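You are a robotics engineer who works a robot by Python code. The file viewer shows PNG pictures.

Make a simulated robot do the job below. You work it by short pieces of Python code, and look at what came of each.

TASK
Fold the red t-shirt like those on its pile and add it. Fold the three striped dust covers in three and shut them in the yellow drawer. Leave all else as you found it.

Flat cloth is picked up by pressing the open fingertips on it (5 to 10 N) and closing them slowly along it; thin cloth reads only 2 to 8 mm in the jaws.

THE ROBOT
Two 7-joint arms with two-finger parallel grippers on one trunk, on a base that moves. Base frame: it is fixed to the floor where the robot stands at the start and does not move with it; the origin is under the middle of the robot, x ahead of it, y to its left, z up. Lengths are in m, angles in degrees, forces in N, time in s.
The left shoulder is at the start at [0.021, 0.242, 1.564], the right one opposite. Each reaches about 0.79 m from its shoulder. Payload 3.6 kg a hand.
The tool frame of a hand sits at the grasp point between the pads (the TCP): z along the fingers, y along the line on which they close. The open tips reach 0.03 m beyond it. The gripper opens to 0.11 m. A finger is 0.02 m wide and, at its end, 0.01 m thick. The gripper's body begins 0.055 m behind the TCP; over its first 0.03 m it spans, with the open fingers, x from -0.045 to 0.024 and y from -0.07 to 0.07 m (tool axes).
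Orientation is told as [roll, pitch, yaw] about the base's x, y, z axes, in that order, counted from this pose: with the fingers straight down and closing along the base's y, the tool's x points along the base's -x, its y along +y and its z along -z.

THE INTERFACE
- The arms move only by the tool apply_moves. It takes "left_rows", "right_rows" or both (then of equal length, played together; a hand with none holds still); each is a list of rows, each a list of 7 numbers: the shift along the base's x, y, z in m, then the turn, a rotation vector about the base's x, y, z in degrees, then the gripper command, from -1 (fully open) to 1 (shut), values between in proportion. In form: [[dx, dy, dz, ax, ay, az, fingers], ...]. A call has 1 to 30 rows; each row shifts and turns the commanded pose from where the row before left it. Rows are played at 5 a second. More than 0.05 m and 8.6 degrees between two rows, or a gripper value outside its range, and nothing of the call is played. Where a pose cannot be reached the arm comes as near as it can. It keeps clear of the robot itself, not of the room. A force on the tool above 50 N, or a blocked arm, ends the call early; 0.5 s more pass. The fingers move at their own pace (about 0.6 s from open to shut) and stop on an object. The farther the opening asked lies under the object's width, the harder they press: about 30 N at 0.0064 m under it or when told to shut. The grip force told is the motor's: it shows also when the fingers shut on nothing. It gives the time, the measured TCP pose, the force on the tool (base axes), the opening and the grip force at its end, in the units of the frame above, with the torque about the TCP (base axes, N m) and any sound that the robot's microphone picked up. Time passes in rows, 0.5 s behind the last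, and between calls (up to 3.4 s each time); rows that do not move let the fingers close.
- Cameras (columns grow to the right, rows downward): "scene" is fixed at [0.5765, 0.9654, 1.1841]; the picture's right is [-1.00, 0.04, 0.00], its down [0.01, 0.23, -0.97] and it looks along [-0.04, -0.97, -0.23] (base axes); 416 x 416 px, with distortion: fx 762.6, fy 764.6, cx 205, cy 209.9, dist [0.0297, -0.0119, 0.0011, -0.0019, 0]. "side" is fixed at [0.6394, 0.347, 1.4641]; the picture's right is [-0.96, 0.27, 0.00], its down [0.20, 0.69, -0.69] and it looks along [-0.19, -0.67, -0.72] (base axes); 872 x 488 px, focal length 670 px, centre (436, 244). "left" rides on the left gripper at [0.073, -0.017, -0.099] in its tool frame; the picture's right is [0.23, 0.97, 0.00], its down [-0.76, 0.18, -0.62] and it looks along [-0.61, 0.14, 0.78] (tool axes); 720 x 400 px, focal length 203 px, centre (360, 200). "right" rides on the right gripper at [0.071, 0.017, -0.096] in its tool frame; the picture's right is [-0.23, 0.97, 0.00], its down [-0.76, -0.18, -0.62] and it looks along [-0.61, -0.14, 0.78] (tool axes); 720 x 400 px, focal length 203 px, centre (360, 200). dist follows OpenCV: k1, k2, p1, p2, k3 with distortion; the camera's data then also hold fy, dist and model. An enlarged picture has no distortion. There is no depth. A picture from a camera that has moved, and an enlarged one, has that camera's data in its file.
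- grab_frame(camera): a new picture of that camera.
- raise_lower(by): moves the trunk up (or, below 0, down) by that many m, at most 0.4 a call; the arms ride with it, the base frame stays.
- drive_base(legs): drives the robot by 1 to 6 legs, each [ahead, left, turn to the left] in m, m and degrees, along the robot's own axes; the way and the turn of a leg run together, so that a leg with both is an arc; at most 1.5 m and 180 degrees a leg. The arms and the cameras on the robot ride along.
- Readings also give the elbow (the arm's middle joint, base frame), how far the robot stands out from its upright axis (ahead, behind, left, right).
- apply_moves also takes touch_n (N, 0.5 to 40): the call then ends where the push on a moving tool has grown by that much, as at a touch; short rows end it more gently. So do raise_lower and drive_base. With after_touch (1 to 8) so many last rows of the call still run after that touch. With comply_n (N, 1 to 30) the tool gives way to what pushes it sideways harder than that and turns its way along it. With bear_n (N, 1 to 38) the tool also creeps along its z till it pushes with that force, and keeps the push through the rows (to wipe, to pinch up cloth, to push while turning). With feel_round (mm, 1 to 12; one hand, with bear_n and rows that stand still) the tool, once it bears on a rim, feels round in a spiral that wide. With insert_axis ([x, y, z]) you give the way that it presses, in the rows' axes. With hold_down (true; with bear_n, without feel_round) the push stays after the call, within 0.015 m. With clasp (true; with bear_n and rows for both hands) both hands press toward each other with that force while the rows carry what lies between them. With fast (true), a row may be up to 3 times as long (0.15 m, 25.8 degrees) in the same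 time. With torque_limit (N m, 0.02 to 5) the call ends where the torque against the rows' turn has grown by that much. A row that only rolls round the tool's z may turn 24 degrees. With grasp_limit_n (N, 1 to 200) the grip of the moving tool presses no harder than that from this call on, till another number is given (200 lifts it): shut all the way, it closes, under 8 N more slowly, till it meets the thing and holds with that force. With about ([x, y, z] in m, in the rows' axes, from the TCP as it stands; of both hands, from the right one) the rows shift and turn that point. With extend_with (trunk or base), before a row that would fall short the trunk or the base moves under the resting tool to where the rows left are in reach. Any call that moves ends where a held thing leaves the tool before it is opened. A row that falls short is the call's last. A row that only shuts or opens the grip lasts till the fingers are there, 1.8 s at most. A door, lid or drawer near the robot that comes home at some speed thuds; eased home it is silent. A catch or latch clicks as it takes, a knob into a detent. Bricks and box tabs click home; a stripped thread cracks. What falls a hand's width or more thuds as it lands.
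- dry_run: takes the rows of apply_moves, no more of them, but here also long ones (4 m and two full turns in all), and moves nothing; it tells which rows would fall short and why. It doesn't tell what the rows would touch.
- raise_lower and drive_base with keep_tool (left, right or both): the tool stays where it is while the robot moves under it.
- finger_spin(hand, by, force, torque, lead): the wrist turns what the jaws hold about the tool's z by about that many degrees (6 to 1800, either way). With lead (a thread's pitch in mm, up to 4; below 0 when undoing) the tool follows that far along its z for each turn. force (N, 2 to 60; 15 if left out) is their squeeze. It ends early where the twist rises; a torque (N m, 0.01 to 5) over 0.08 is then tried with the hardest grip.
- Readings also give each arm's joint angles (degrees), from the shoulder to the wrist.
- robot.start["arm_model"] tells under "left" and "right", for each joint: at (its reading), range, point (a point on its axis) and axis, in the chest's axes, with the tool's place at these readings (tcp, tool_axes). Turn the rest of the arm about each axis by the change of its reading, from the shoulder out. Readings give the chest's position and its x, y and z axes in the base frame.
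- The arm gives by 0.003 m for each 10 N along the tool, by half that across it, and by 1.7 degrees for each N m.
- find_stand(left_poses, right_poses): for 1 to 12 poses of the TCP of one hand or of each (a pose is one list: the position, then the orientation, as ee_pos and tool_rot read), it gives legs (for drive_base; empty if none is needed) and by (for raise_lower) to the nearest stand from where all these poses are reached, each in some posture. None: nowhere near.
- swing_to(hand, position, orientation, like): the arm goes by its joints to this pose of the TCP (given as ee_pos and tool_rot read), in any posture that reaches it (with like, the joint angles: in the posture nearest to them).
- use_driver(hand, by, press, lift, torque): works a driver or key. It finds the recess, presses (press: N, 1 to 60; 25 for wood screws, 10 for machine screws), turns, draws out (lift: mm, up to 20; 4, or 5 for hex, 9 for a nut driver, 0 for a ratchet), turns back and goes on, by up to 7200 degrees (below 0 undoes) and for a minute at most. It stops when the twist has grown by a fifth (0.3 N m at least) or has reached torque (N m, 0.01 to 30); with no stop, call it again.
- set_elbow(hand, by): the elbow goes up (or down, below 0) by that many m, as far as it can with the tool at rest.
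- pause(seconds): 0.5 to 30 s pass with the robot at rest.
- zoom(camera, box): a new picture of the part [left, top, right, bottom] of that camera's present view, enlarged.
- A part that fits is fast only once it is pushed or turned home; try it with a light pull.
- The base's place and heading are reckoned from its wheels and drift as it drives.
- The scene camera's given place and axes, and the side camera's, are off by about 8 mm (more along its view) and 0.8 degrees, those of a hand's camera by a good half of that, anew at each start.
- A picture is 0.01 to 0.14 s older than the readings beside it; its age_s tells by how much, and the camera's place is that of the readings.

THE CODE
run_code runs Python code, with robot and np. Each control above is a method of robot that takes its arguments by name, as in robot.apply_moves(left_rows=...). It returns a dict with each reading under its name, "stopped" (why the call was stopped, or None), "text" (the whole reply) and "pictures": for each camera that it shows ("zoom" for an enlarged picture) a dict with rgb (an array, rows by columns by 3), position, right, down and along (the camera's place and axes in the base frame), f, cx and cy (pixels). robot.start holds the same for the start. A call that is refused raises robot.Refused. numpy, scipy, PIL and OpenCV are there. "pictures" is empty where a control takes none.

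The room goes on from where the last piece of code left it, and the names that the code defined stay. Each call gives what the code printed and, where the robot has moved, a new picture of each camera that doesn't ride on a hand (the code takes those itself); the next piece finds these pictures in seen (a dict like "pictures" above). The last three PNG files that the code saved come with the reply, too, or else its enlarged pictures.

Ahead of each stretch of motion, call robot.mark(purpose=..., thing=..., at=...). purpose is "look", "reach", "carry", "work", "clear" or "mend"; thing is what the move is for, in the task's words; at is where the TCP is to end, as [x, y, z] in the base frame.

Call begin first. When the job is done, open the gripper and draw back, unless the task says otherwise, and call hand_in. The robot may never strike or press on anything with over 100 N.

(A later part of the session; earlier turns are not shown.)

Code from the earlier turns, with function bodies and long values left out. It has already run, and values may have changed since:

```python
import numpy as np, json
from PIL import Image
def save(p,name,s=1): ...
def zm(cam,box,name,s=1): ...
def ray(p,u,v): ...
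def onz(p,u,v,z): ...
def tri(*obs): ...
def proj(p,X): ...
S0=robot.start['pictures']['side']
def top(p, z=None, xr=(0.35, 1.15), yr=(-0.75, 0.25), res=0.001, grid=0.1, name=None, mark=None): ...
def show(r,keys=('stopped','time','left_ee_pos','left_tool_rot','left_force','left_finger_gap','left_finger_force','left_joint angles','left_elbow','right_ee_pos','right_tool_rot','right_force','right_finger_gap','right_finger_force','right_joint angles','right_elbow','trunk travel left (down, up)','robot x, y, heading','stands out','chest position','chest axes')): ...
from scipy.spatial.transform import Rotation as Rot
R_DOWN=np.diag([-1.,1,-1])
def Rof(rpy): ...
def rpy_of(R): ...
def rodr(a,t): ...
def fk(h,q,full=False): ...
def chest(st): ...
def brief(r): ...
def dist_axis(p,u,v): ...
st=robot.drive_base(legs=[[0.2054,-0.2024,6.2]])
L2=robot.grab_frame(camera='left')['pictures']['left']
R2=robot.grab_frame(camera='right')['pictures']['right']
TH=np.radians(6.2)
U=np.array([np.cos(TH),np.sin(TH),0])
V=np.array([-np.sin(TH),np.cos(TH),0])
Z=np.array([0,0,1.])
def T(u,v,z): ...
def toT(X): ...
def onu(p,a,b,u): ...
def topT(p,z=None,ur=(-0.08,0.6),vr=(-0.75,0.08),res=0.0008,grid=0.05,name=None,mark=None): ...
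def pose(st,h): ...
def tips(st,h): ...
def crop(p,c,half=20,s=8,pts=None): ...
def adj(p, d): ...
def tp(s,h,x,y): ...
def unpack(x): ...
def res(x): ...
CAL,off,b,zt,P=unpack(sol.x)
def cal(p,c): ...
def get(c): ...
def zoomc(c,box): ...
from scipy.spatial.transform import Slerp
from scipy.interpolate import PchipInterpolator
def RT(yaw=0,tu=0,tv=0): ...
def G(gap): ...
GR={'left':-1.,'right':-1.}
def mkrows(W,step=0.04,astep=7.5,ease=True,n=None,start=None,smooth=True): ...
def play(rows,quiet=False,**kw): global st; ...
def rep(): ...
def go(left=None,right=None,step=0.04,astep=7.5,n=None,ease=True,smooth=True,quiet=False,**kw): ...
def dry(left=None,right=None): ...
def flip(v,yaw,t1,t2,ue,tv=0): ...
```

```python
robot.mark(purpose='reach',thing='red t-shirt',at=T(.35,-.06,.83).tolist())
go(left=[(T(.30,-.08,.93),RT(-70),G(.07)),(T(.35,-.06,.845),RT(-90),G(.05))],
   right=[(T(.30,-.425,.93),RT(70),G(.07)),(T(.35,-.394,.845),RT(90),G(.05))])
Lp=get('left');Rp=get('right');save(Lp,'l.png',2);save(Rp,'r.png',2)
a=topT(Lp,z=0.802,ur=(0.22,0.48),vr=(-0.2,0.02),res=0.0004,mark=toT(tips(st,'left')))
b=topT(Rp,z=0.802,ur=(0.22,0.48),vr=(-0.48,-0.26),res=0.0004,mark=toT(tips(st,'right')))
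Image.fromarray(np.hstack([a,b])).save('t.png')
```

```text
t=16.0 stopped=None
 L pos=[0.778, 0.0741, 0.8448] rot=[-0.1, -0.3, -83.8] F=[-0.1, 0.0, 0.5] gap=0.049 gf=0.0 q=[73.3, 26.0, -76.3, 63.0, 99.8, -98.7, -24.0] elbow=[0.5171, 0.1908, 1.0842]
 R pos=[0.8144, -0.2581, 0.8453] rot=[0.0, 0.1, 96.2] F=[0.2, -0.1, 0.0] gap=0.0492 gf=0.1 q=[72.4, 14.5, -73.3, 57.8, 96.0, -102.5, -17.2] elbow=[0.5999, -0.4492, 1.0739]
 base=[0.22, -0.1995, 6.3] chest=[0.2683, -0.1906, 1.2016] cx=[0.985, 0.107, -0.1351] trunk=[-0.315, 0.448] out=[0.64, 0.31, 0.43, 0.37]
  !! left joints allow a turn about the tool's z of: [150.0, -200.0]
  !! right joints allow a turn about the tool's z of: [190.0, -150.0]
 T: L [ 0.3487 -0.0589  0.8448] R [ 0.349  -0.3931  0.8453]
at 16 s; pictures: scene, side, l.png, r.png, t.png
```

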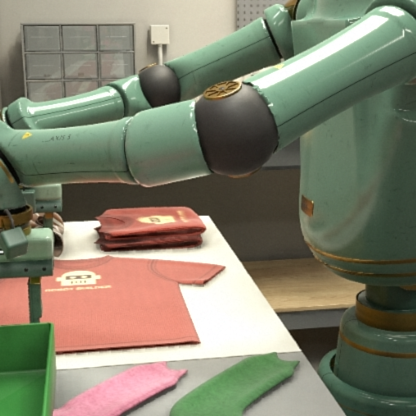

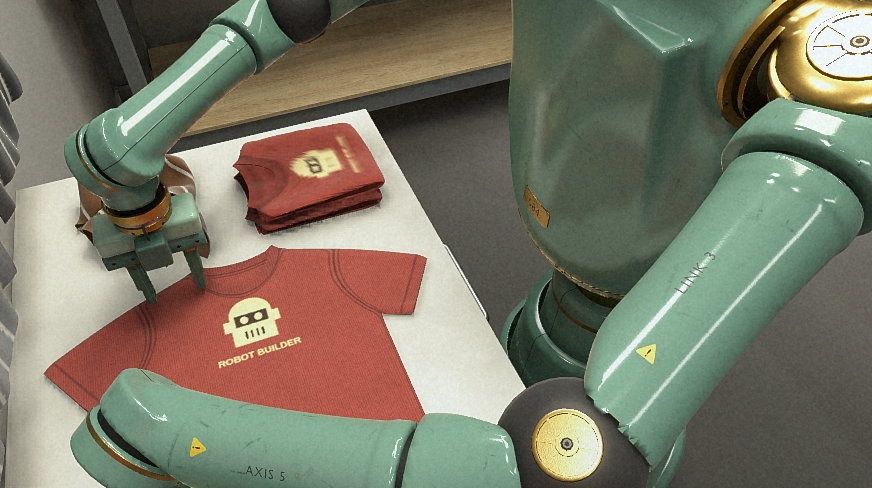

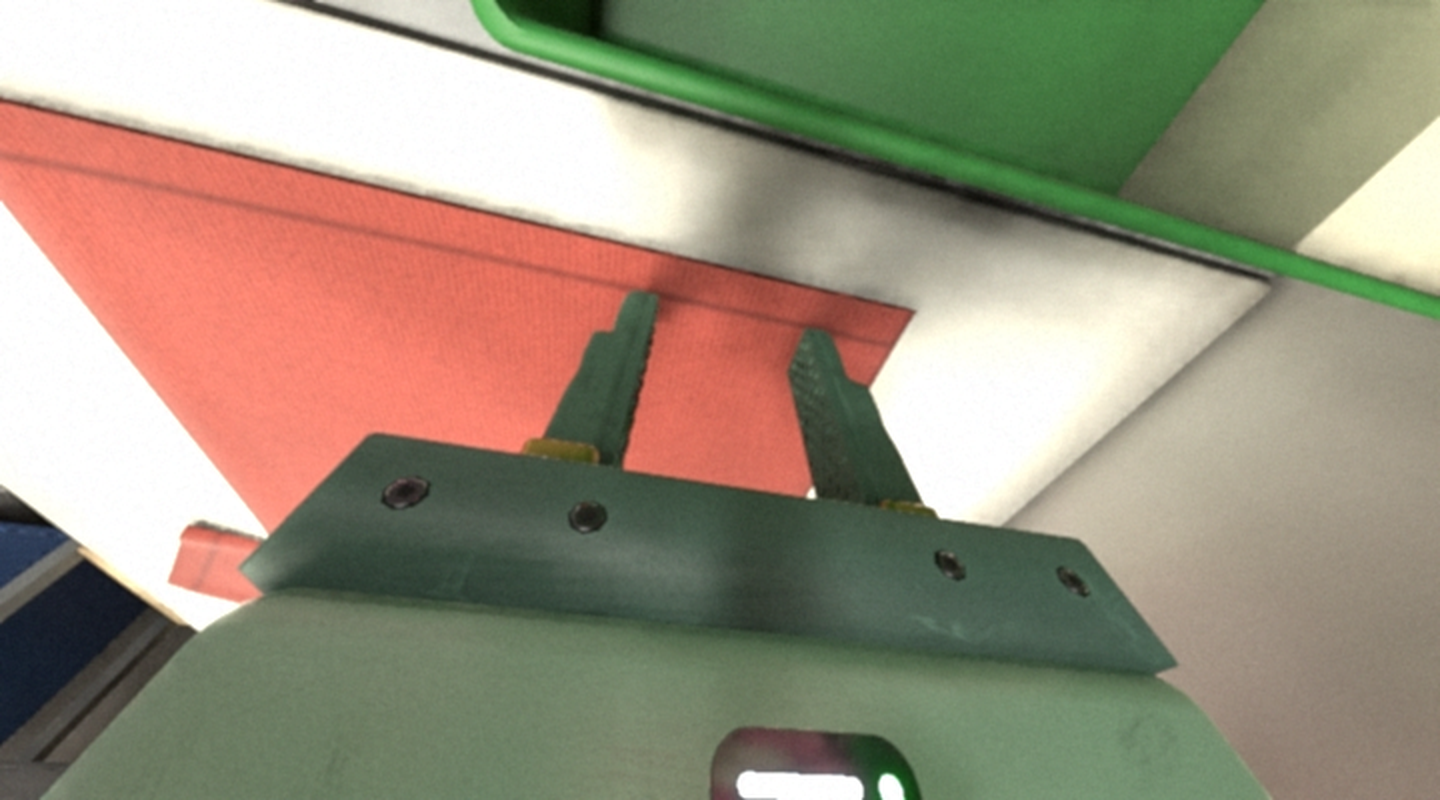

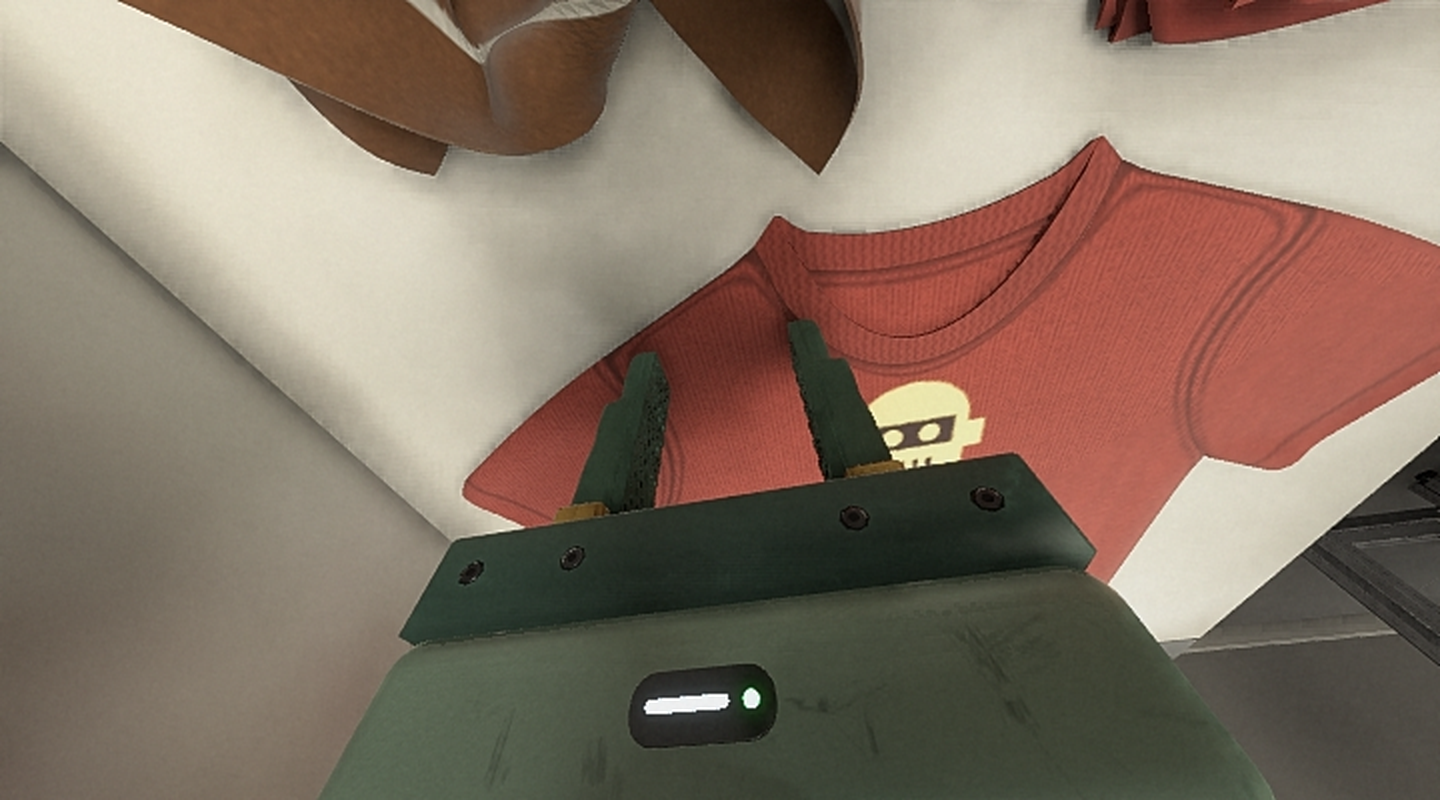

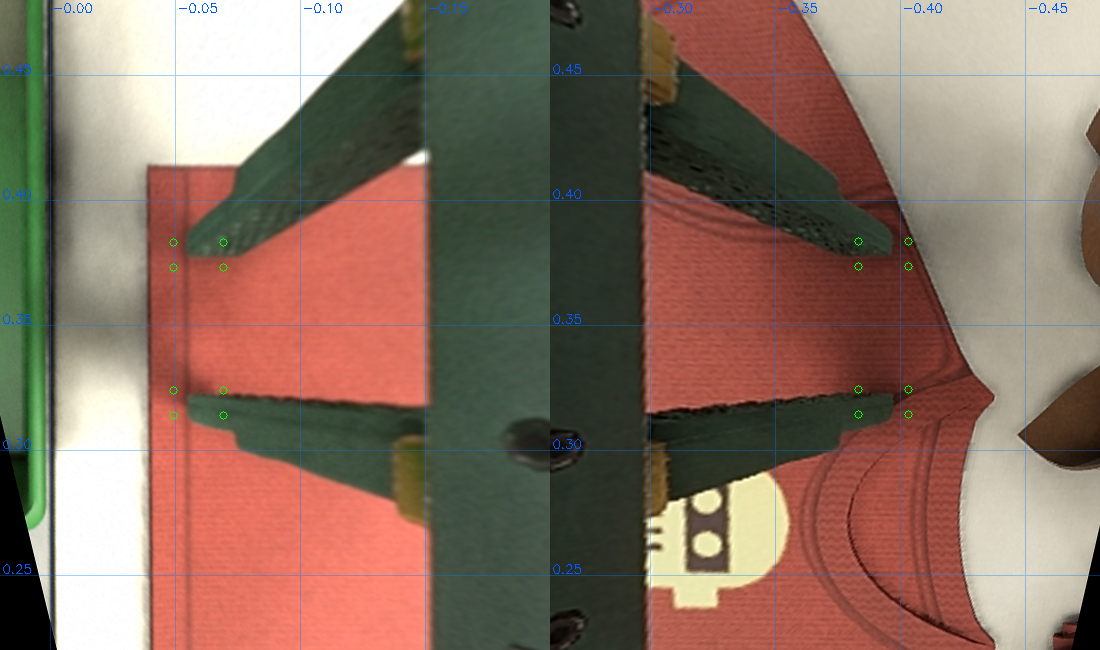

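```python
go(left=[(T(.35,-.056,.834),RT(-90),None)],right=[(T(.351,-.393,.834),RT(90),None)],quiet=True)
def hold_rows(hands,gaps): return {h+'_rows':[[0,0,0,0,0,0,(G(g) if g>0 else 1.0)] for g in gaps] for h in hands}
play(hold_rows(('left','right'),[.05]*6),bear_n=7)
play(hold_rows(('left','right'),[.044,.038,.032,.026,.02,.014,.008,0,0]),bear_n=7)
Lp=get('left');Rp=get('right');save(Lp,'l.png',2);save(Rp,'r.png',2)
```

```text
t=18.0 stopped=None
 L pos=[0.7782, 0.0766, 0.8298] rot=[0.0, 0.3, -83.8] F=[-1.3, 0.5, 7.8] gap=0.049 gf=0.6 q=[72.0, 24.7, -76.3, 60.1, 97.9, -96.8, -26.3] elbow=[0.5169, 0.1851, 1.0782]
 R pos=[0.8166, -0.2575, 0.8344] rot=[0.0, 0.1, 96.2] F=[-0.6, -1.3, 8.2] gap=0.0492 gf=0.0 q=[71.6, 13.1, -73.2, 54.6, 94.4, -100.5, -19.7] elbow=[0.5988, -0.442, 1.0701]
 base=[0.22, -0.1995, 6.3] chest=[0.2667, -0.1908, 1.2018] cx=[0.9852, 0.1071, -0.1336] trunk=[-0.315, 0.448] out=[0.64, 0.31, 0.42, 0.36]
  !! left_mean force: [-0.67, 0.27, 3.97]
  !! right_mean force: [-0.65, -1.02, 5.91]
  !! left joints allow a turn about the tool's z of: [140.0, -200.0]
  !! right joints allow a turn about the tool's z of: [190.0, -150.0]
 T: L [ 0.3491 -0.0564  0.8298] R [ 0.3512 -0.3927  0.8344]
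t=26.2 stopped=None
 L pos=[0.7789, 0.0762, 0.8301] rot=[0.1, 0.3, -83.7] F=[0.6, 0.2, 6.9] gap=0.0042 gf=28.5 q=[72.1, 24.7, -76.3, 60.1, 97.7, -96.9, -26.0] elbow=[0.518, 0.185, 1.077]
 R pos=[0.8161, -0.2575, 0.8345] rot=[0.0, -0.3, 96.1] F=[-0.5, 0.1, 7.0] gap=0.0074 gf=3.5 q=[71.4, 13.4, -72.9, 55.1, 94.4, -100.4, -19.6] elbow=[0.598, -0.443, 1.0702]
 base=[0.22, -0.1995, 6.3] chest=[0.2671, -0.1907, 1.2017] cx=[0.9852, 0.107, -0.134] trunk=[-0.315, 0.448] out=[0.64, 0.31, 0.42, 0.36]
  !! left_mean force: [0.1, 0.24, 6.83]
  !! right_mean force: [-0.55, -0.13, 7.02]
  !! left joints allow a turn about the tool's z of: [140.0, -200.0]
  !! right joints allow a turn about the tool's z of: [190.0, -150.0]
 T: L [ 0.3498 -0.0569  0.8301] R [ 0.3507 -0.3927  0.8345]
at 26 s; pictures: scene, side, l.png, r.png
```

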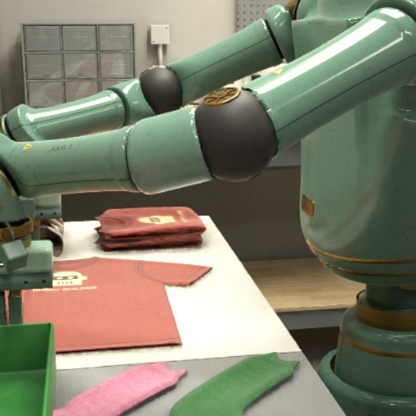

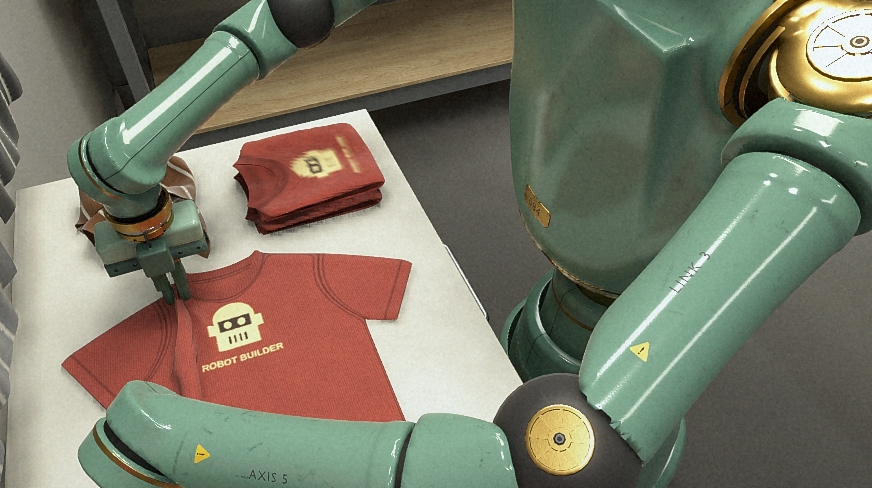

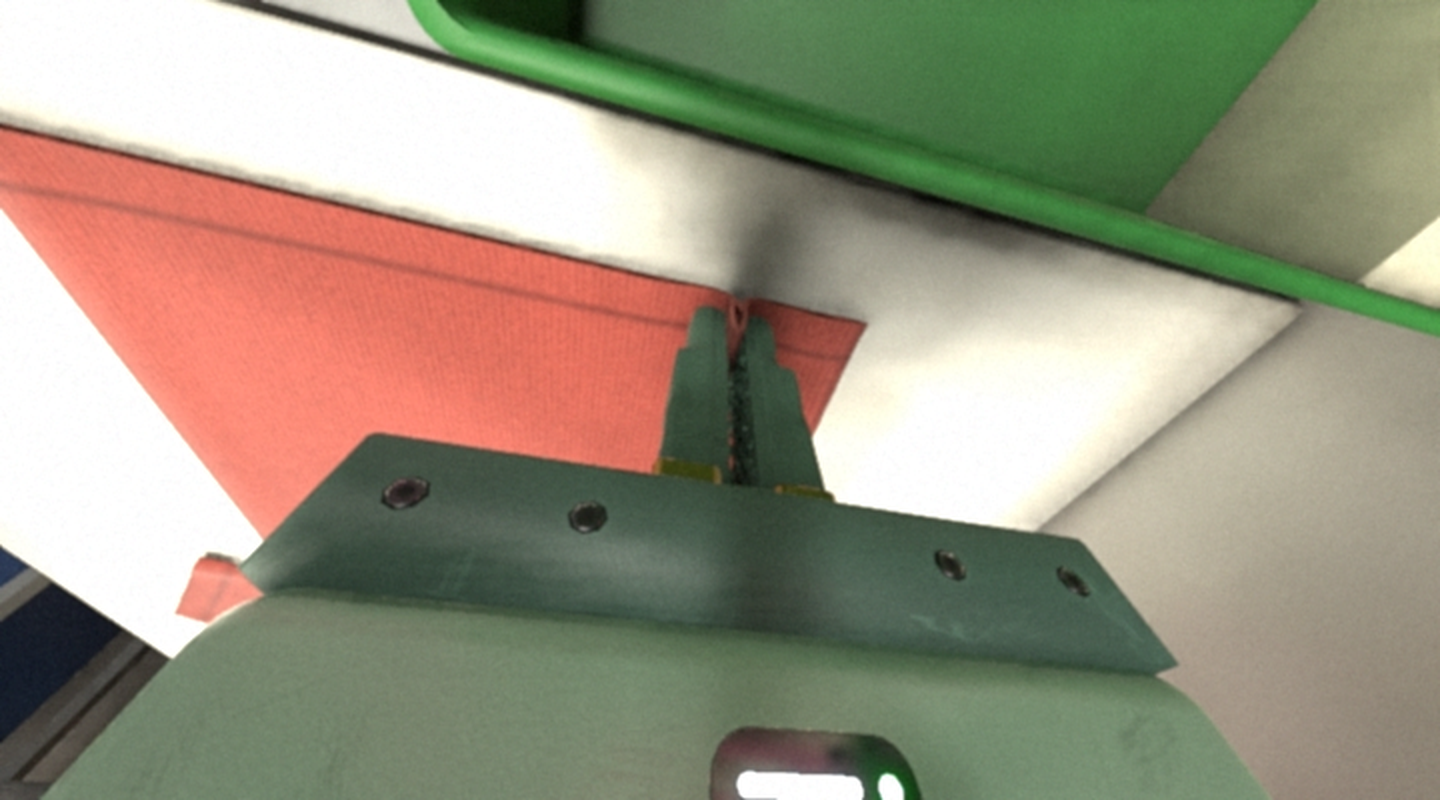

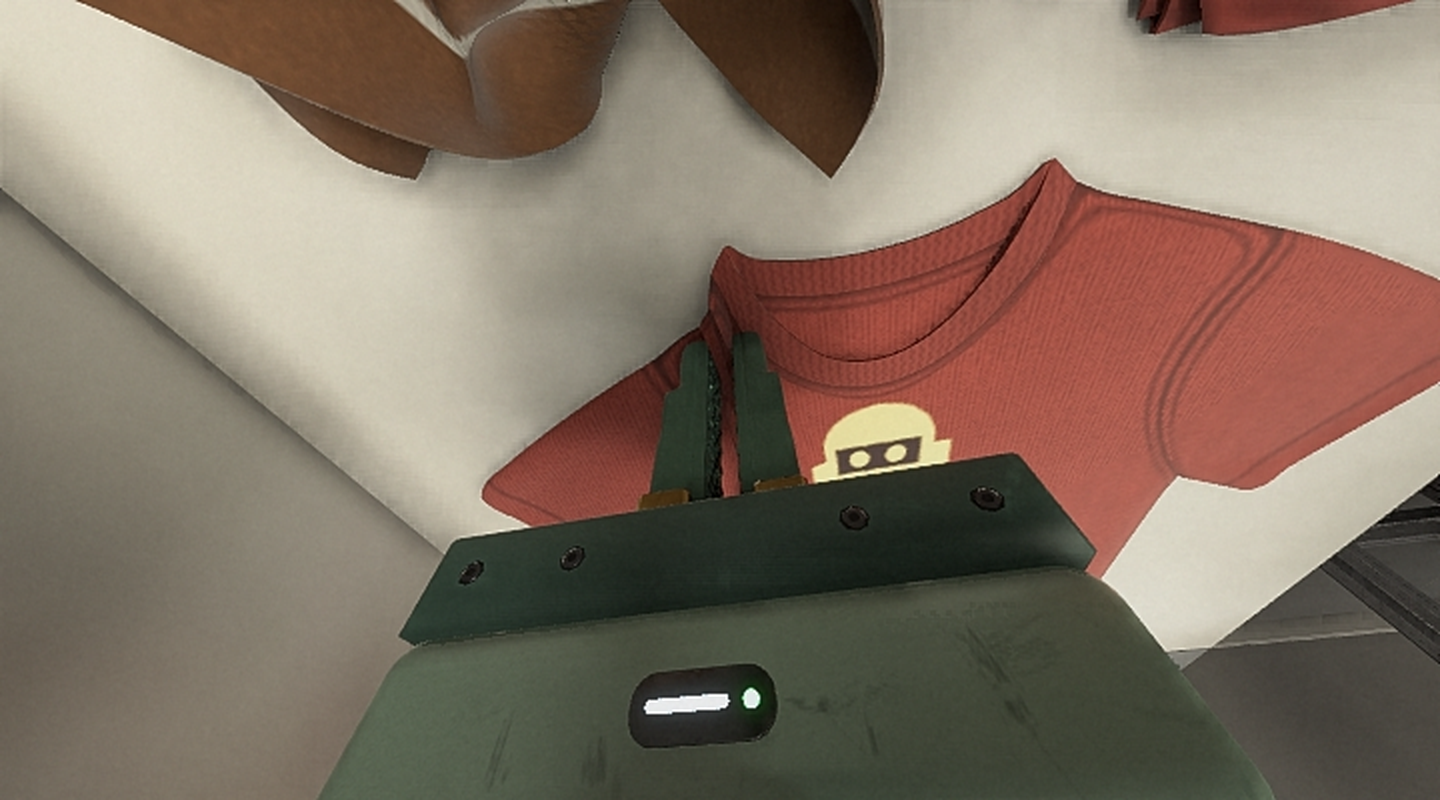

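```python
a=zoomc('left',[340,135,400,195]);b=zoomc('right',[330,130,400,200])
Image.fromarray(np.vstack([a['rgb'],b['rgb']])).resize((1080,1200)).save('a.png')
play(hold_rows(('left','right'),[0,0]))
```

```text
t=26.7 stopped=None
 L pos=[0.7789, 0.0762, 0.8301] rot=[0.1, 0.3, -83.7] F=[0.6, 0.2, 6.9] gap=0.0042 gf=28.3 q=[72.1, 24.7, -76.3, 60.1, 97.7, -96.9, -26.0] elbow=[0.518, 0.185, 1.077]
 R pos=[0.8161, -0.2575, 0.8345] rot=[0.0, -0.3, 96.1] F=[-0.5, 0.1, 7.1] gap=0.0074 gf=3.5 q=[71.4, 13.4, -72.9, 55.1, 94.4, -100.4, -19.6] elbow=[0.5978, -0.443, 1.0691]
 base=[0.22, -0.1995, 6.3] chest=[0.2671, -0.1907, 1.2017] cx=[0.9852, 0.107, -0.134] trunk=[-0.315, 0.448] out=[0.64, 0.31, 0.42, 0.36]
  !! left_mean force: [0.54, 0.22, 6.84]
  !! right_mean force: [-0.51, 0.05, 7.14]
  !! left joints allow a turn about the tool's z of: [140.0, -200.0]
  !! right joints allow a turn about the tool's z of: [190.0, -150.0]
 T: L [ 0.3498 -0.0569  0.8301] R [ 0.3507 -0.3927  0.8345]
at 27 s; pictures: scene, side, a.png
```

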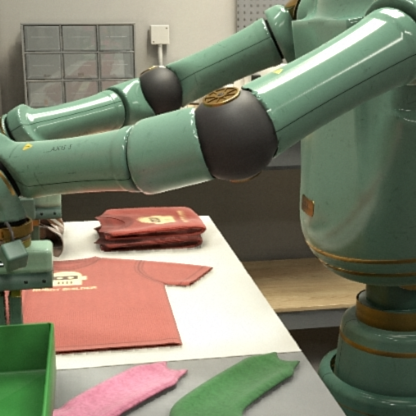

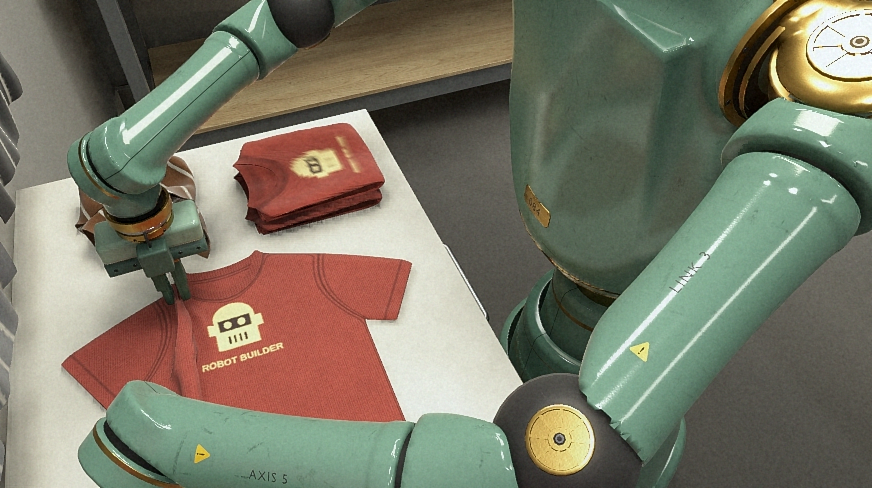

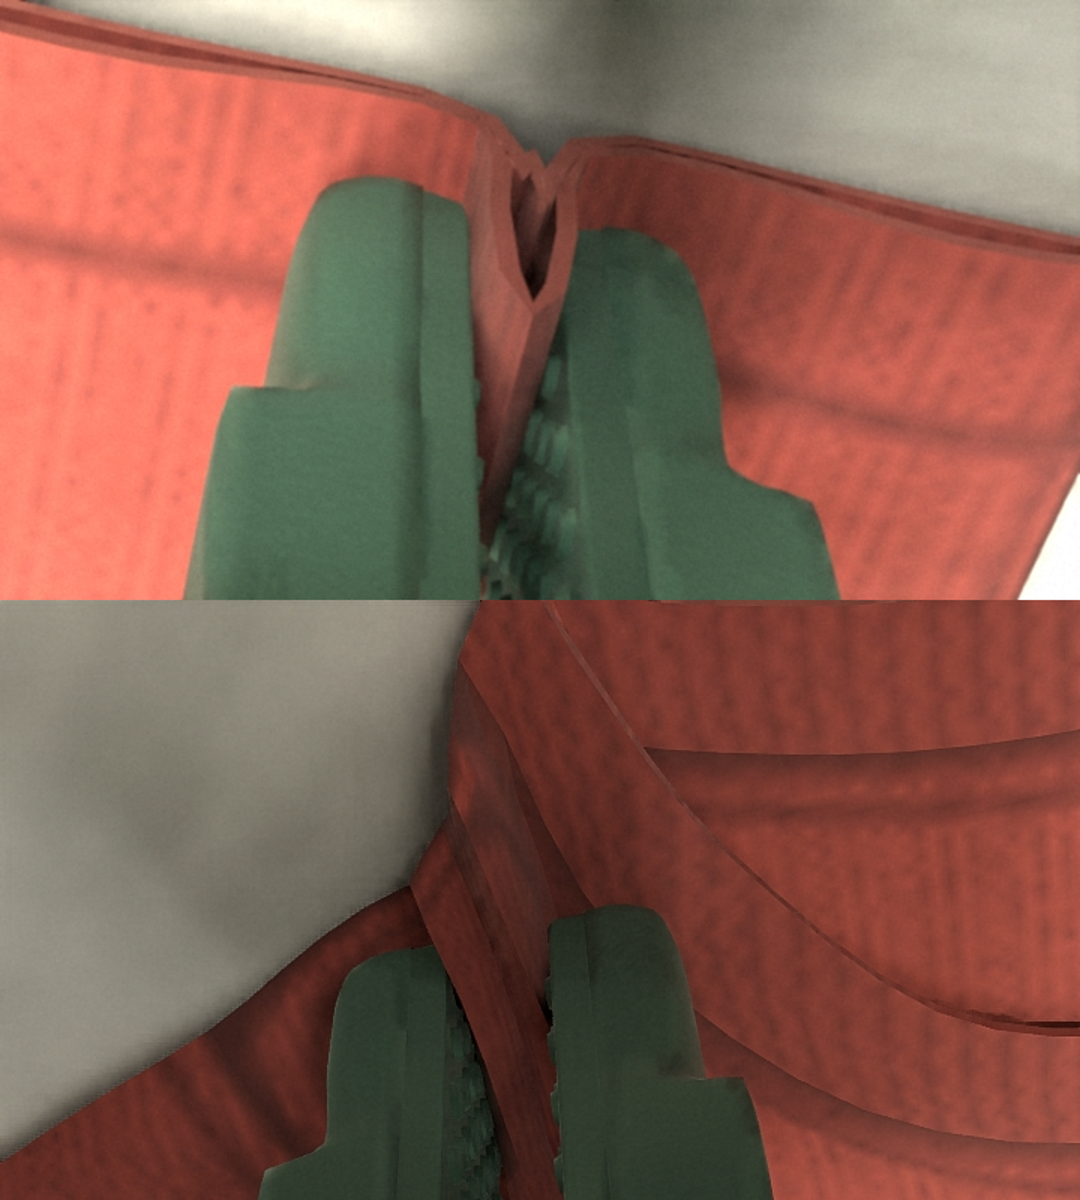

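```python
play(hold_rows(('right',),[0,0,0]),grasp_limit_n=25)
```

```text
t=27.4 stopped=None
 L pos=[0.7789, 0.0762, 0.8301] rot=[0.1, 0.3, -83.7] F=[0.3, 0.3, 6.9] gap=0.0042 gf=29.1 q=[72.1, 24.7, -76.3, 60.1, 97.7, -96.9, -26.0] elbow=[0.518, 0.185, 1.077]
 R pos=[0.8162, -0.2574, 0.8346] rot=[0.0, -0.5, 96.2] F=[-0.3, -0.7, 5.3] gap=0.005 gf=30.4 q=[71.4, 13.5, -72.8, 55.3, 94.5, -100.4, -19.7] elbow=[0.5979, -0.444, 1.0687]
 base=[0.22, -0.1995, 6.3] chest=[0.2672, -0.1907, 1.2017] cx=[0.9852, 0.1071, -0.1341] trunk=[-0.315, 0.448] out=[0.64, 0.31, 0.42, 0.36]
  !! left_mean force: [0.4, 0.28, 6.98]
  !! right_mean force: [-0.47, 0.11, 5.95]
  !! right joints allow a turn about the tool's z of: [190.0, -150.0]
 T: L [ 0.3498 -0.0569  0.8301] R [ 0.3509 -0.3926  0.8346]
at 27 s; pictures: scene, side
```

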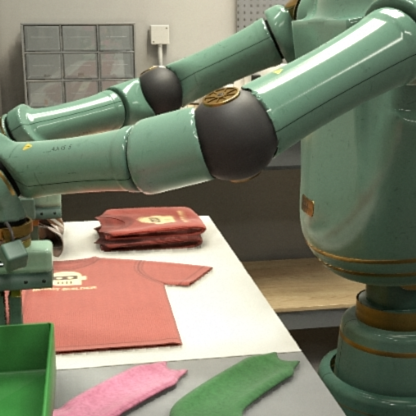

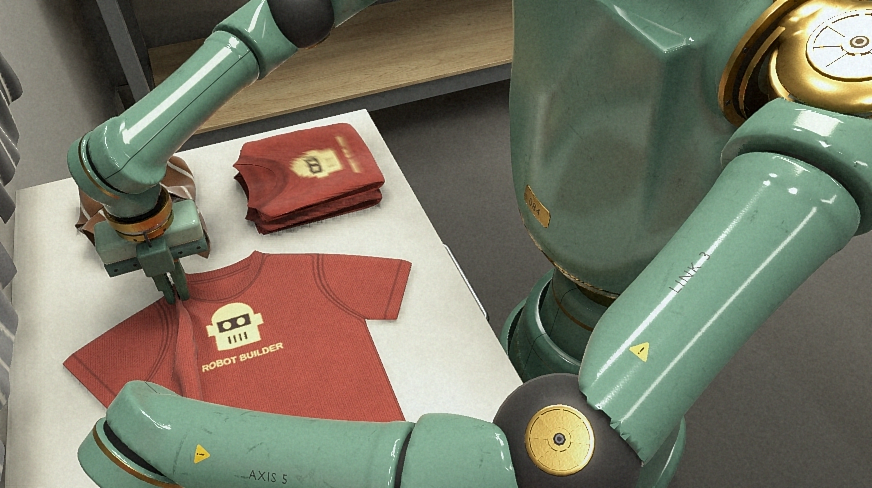

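```python
robot.mark(purpose='work',thing='red t-shirt',at=T(.34,-.056,1.03).tolist())
VL,VR=-.0555,-.3945
go(left=[(T(.342,VL,.90),RT(-90,5),1),(T(.34,VL,1.03),RT(-90,25),1)],right=[(T(.342,VR,.904),RT(90,5),1),(T(.34,VR,1.033),RT(90,25),1)],step=0.025)
Lp=get('left');Rp=get('right');save(Lp,'l.png',2);save(Rp,'r.png',2)
```

```text
t=30.1 stopped=None
 L pos=[0.7694, 0.0765, 1.0264] rot=[24.9, 0.0, -84.0] F=[0.0, -0.2, -0.5] gap=0.0042 gf=29.6 q=[84.6, 42.4, -72.2, 100.7, 94.1, -104.0, -2.7] elbow=[0.484, 0.2671, 1.151]
 R pos=[0.8063, -0.2604, 1.0302] rot=[-24.9, 0.3, 95.8] F=[0.6, -0.4, -1.2] gap=0.0047 gf=29.8 q=[84.8, 29.1, -71.9, 96.7, 93.9, -112.1, 8.7] elbow=[0.6059, -0.5249, 1.144]
 base=[0.22, -0.1995, 6.3] chest=[0.2684, -0.1907, 1.2016] cx=[0.985, 0.107, -0.1351] trunk=[-0.315, 0.448] out=[0.6, 0.31, 0.5, 0.44]
  !! left joints allow a turn about the tool's z of: [170.0, -170.0]
  !! right joints allow a turn about the tool's z of: [160.0, -180.0]
 T: L [ 0.3404 -0.0556  1.0264] R [ 0.3407 -0.3945  1.0302]
at 30 s; pictures: scene, side, l.png, r.png
```

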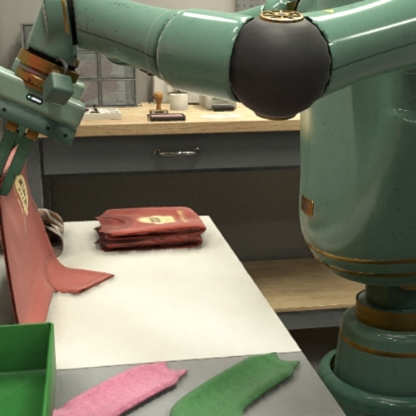

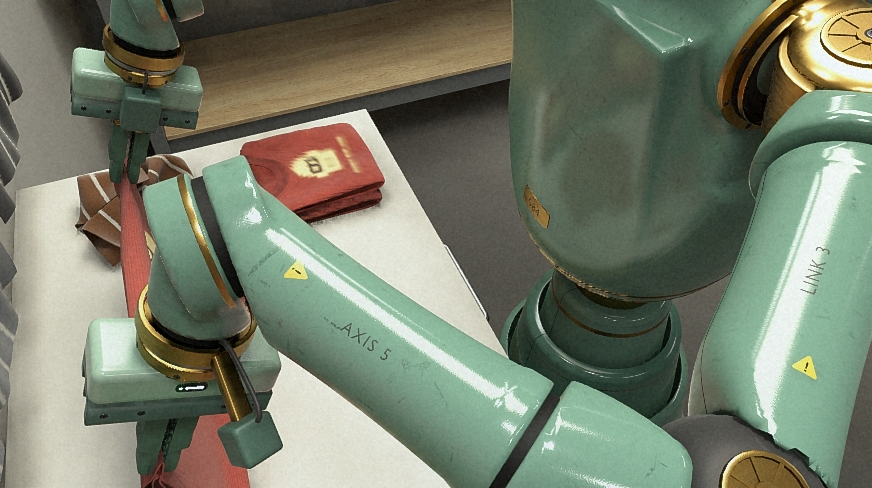

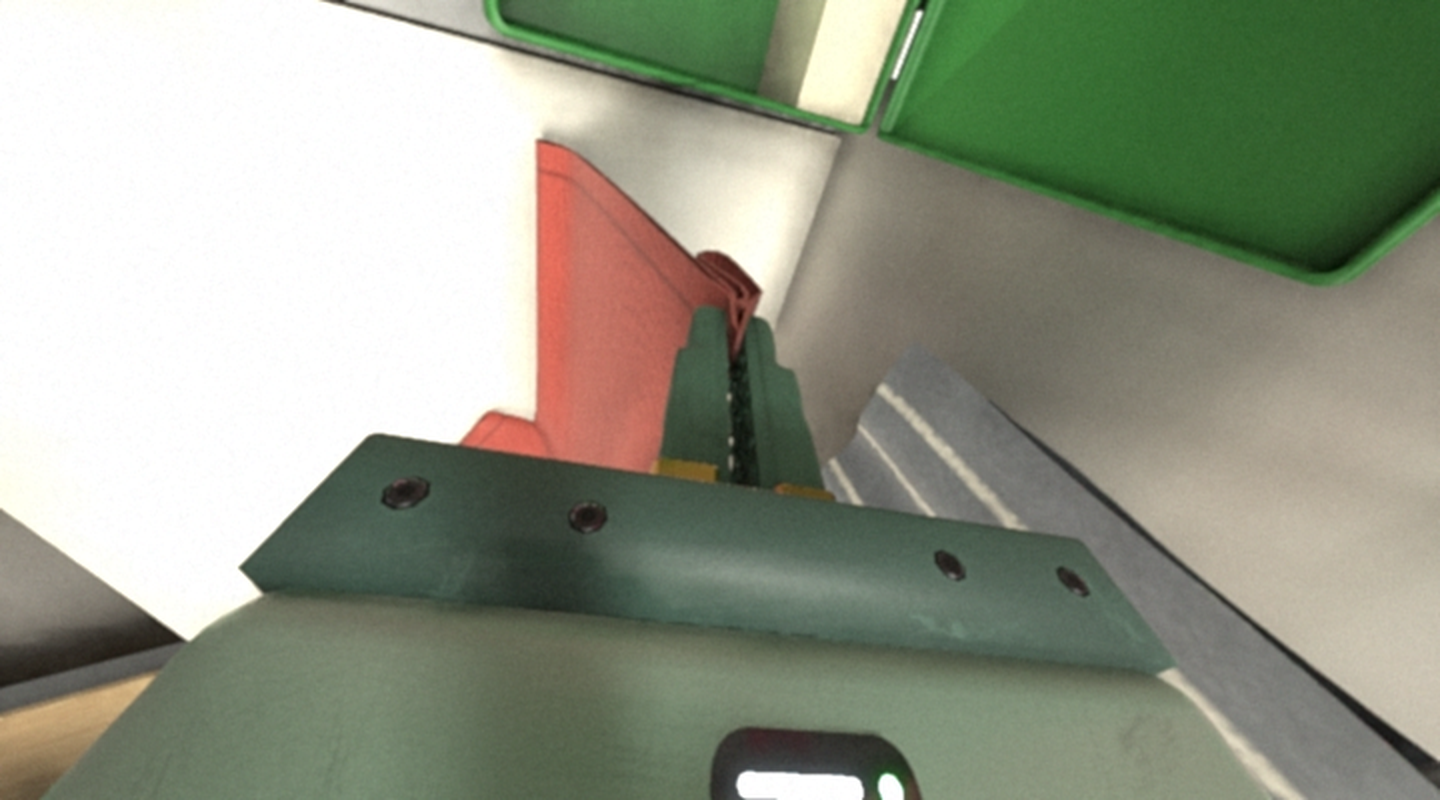

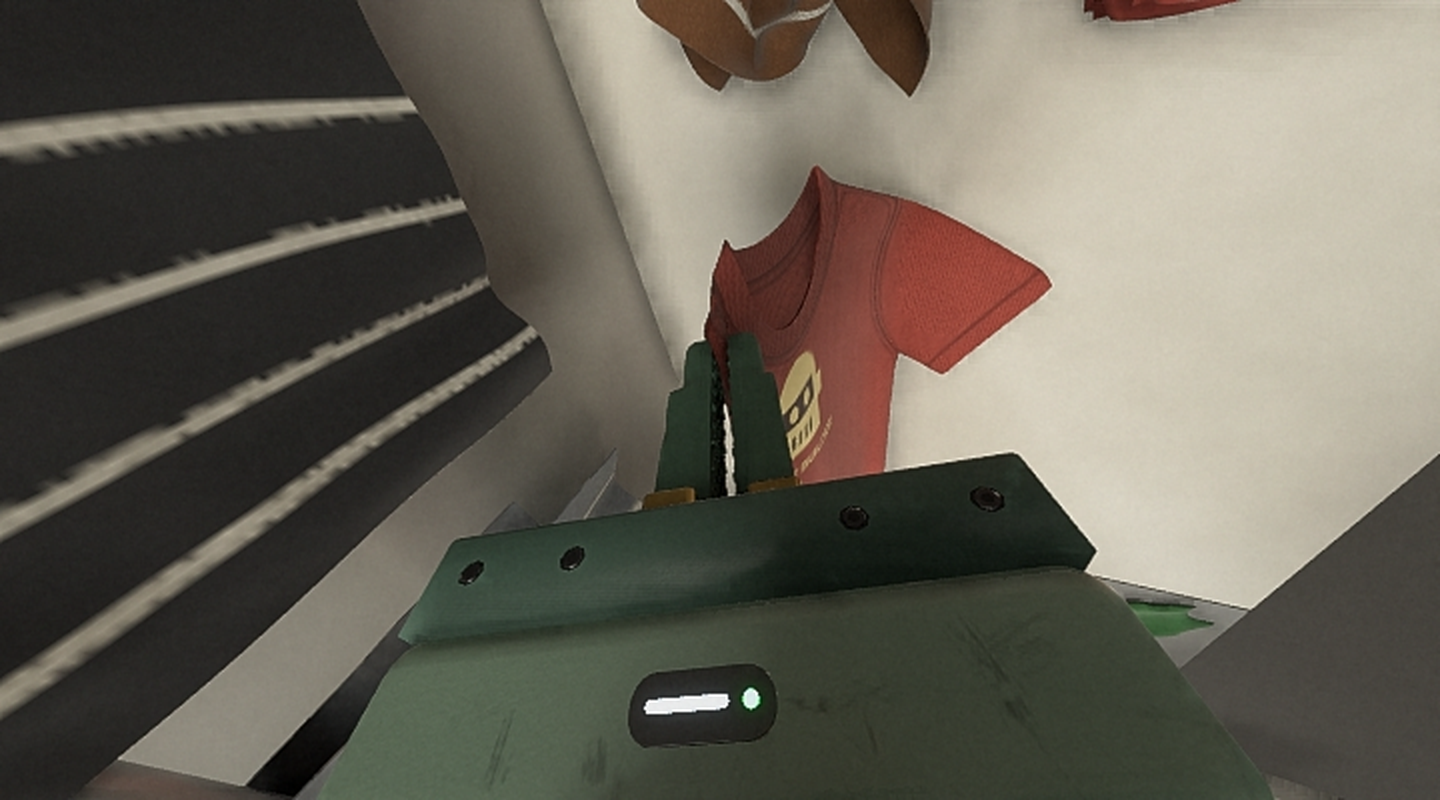

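```python
robot.mark(purpose='work',thing='red t-shirt',at=T(.385,VL,1.16).tolist())
go(left=[(T(.385,VL,1.155),RT(-90,42),1)],right=[(T(.385,VR,1.16),RT(90,42),1)],step=0.025)
Lp=get('left');Rp=get('right');save(Lp,'l.png',2);save(Rp,'r.png',2);Lw,Rw=Lp,Rp
```

```text
t=32.7 stopped=None
 L pos=[0.8137, 0.0819, 1.1545] rot=[42.0, 0.0, -83.8] F=[-0.2, -0.2, -0.9] gap=0.0042 gf=29.1 q=[93.8, 40.3, -66.6, 98.4, 88.2, -104.1, -5.2] elbow=[0.4961, 0.259, 1.1931]
 R pos=[0.8498, -0.2564, 1.1595] rot=[-42.2, 0.0, 96.3] F=[0.9, -0.4, -2.1] gap=0.0046 gf=29.6 q=[94.5, 27.4, -66.8, 94.6, 87.1, -111.5, 4.4] elbow=[0.6141, -0.517, 1.1941]
 base=[0.22, -0.1995, 6.3] chest=[0.2684, -0.1907, 1.2016] cx=[0.985, 0.107, -0.1351] trunk=[-0.315, 0.448] out=[0.65, 0.31, 0.5, 0.44]
  !! left joints allow a turn about the tool's z of: [160.0, -170.0]
  !! right joints allow a turn about the tool's z of: [170.0, -170.0]
 T: L [ 0.385  -0.055   1.1545] R [ 0.3844 -0.3952  1.1595]
at 33 s; pictures: scene, side, l.png, r.png
```

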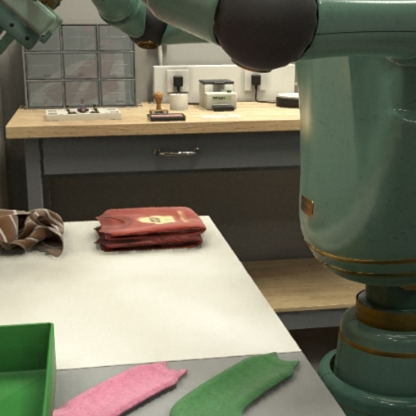

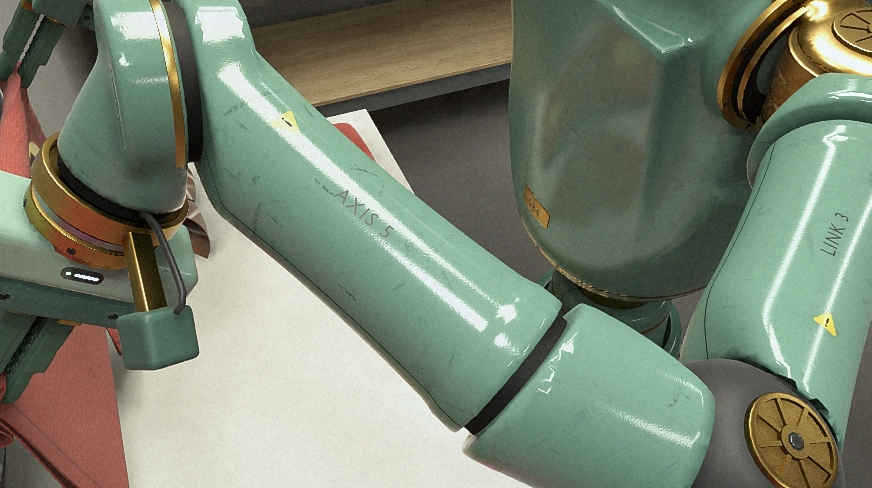

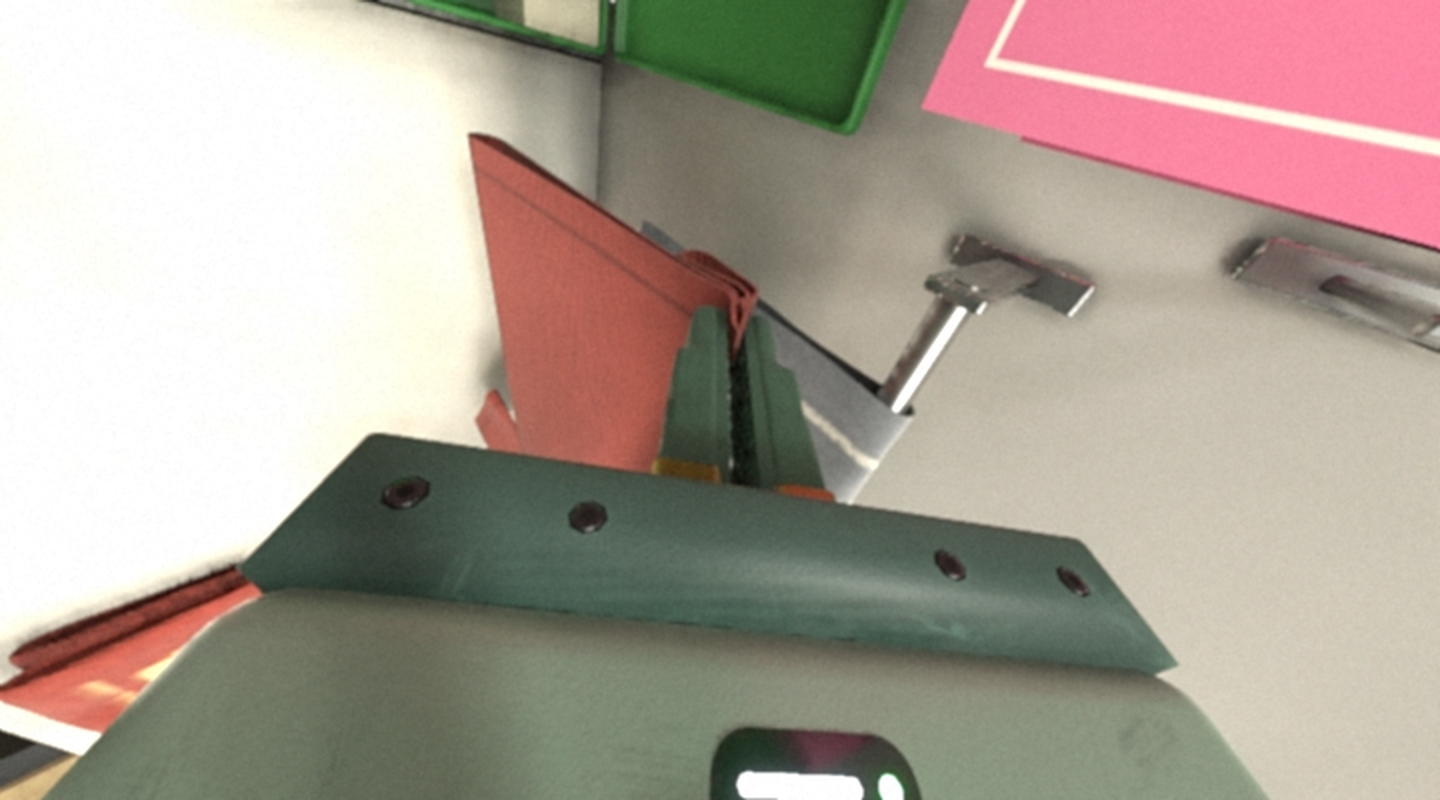

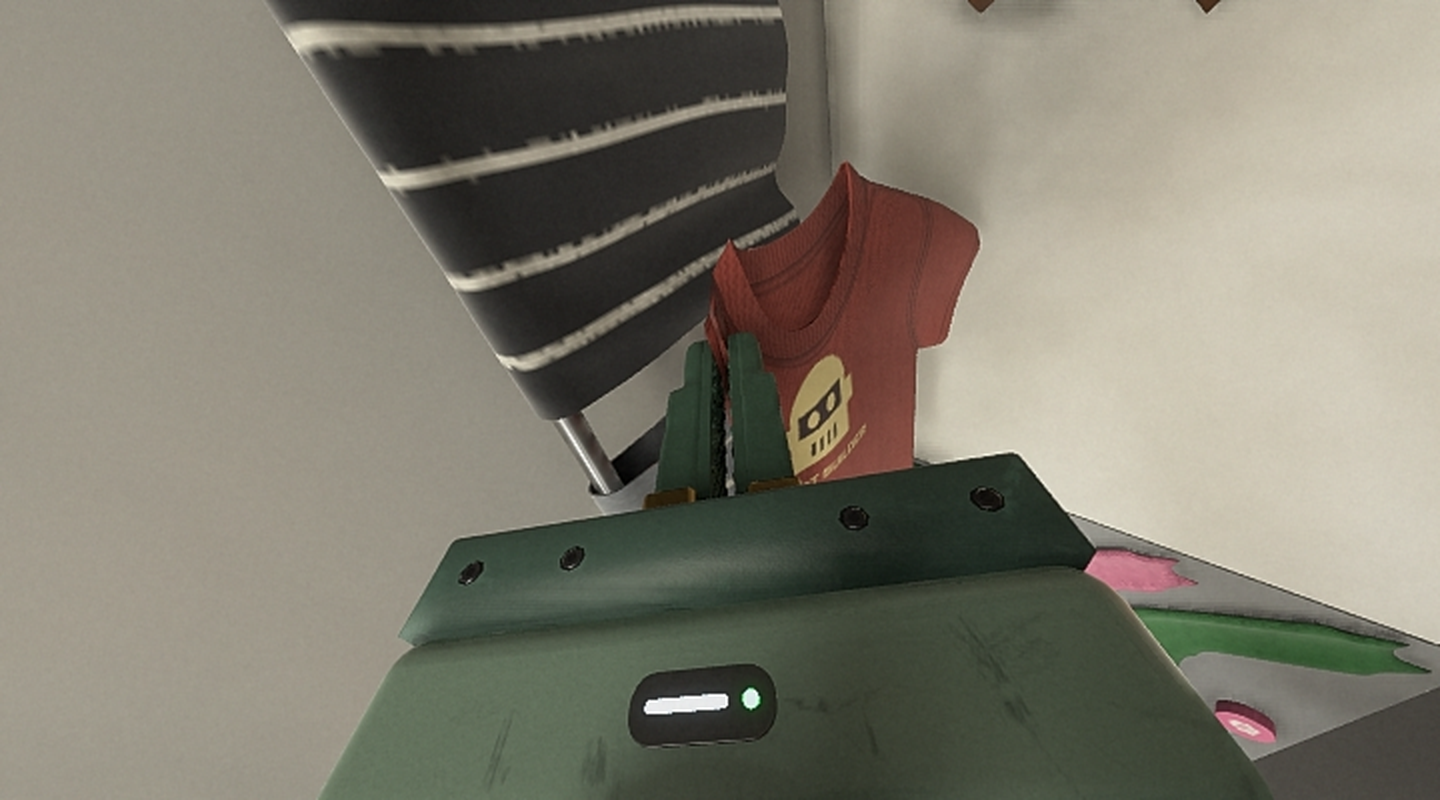

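```python
X,e=tri((Lp,495/2,391/2),(Rp,946/2,343/2));print(toT(X),e)
for u in (.39,.40,.41): print(onu(Rp,980/2,240/2,u),onu(Rp,946/2,343/2,u),onu(Rp,917/2,348/2,u),onu(Lp,470/2,134/2,u))
a=zoomc('left',[215,175,295,235]);b=zoomc('right',[420,75,520,190])
Image.fromarray(np.vstack([a['rgb'],b['rgb']])).resize((1080,1200)).save('a.png')
```

```text
[ 0.397  -0.2589  0.8891] [0.0007, 0.0007]
[ 0.39   -0.3383  0.8596] [ 0.39   -0.2737  0.9116] [ 0.39   -0.3072  0.9753] [ 0.39   -0.043   0.9332]
[ 0.4    -0.3223  0.8179] [ 0.4    -0.2504  0.8759] [ 0.4    -0.2877  0.9469] [ 0.4    -0.0499  0.8992]
[ 0.41   -0.3064  0.7763] [ 0.41   -0.2271  0.8401] [ 0.41   -0.2682  0.9184] [ 0.41   -0.0569  0.8652]
at 33 s; pictures: a.png
```

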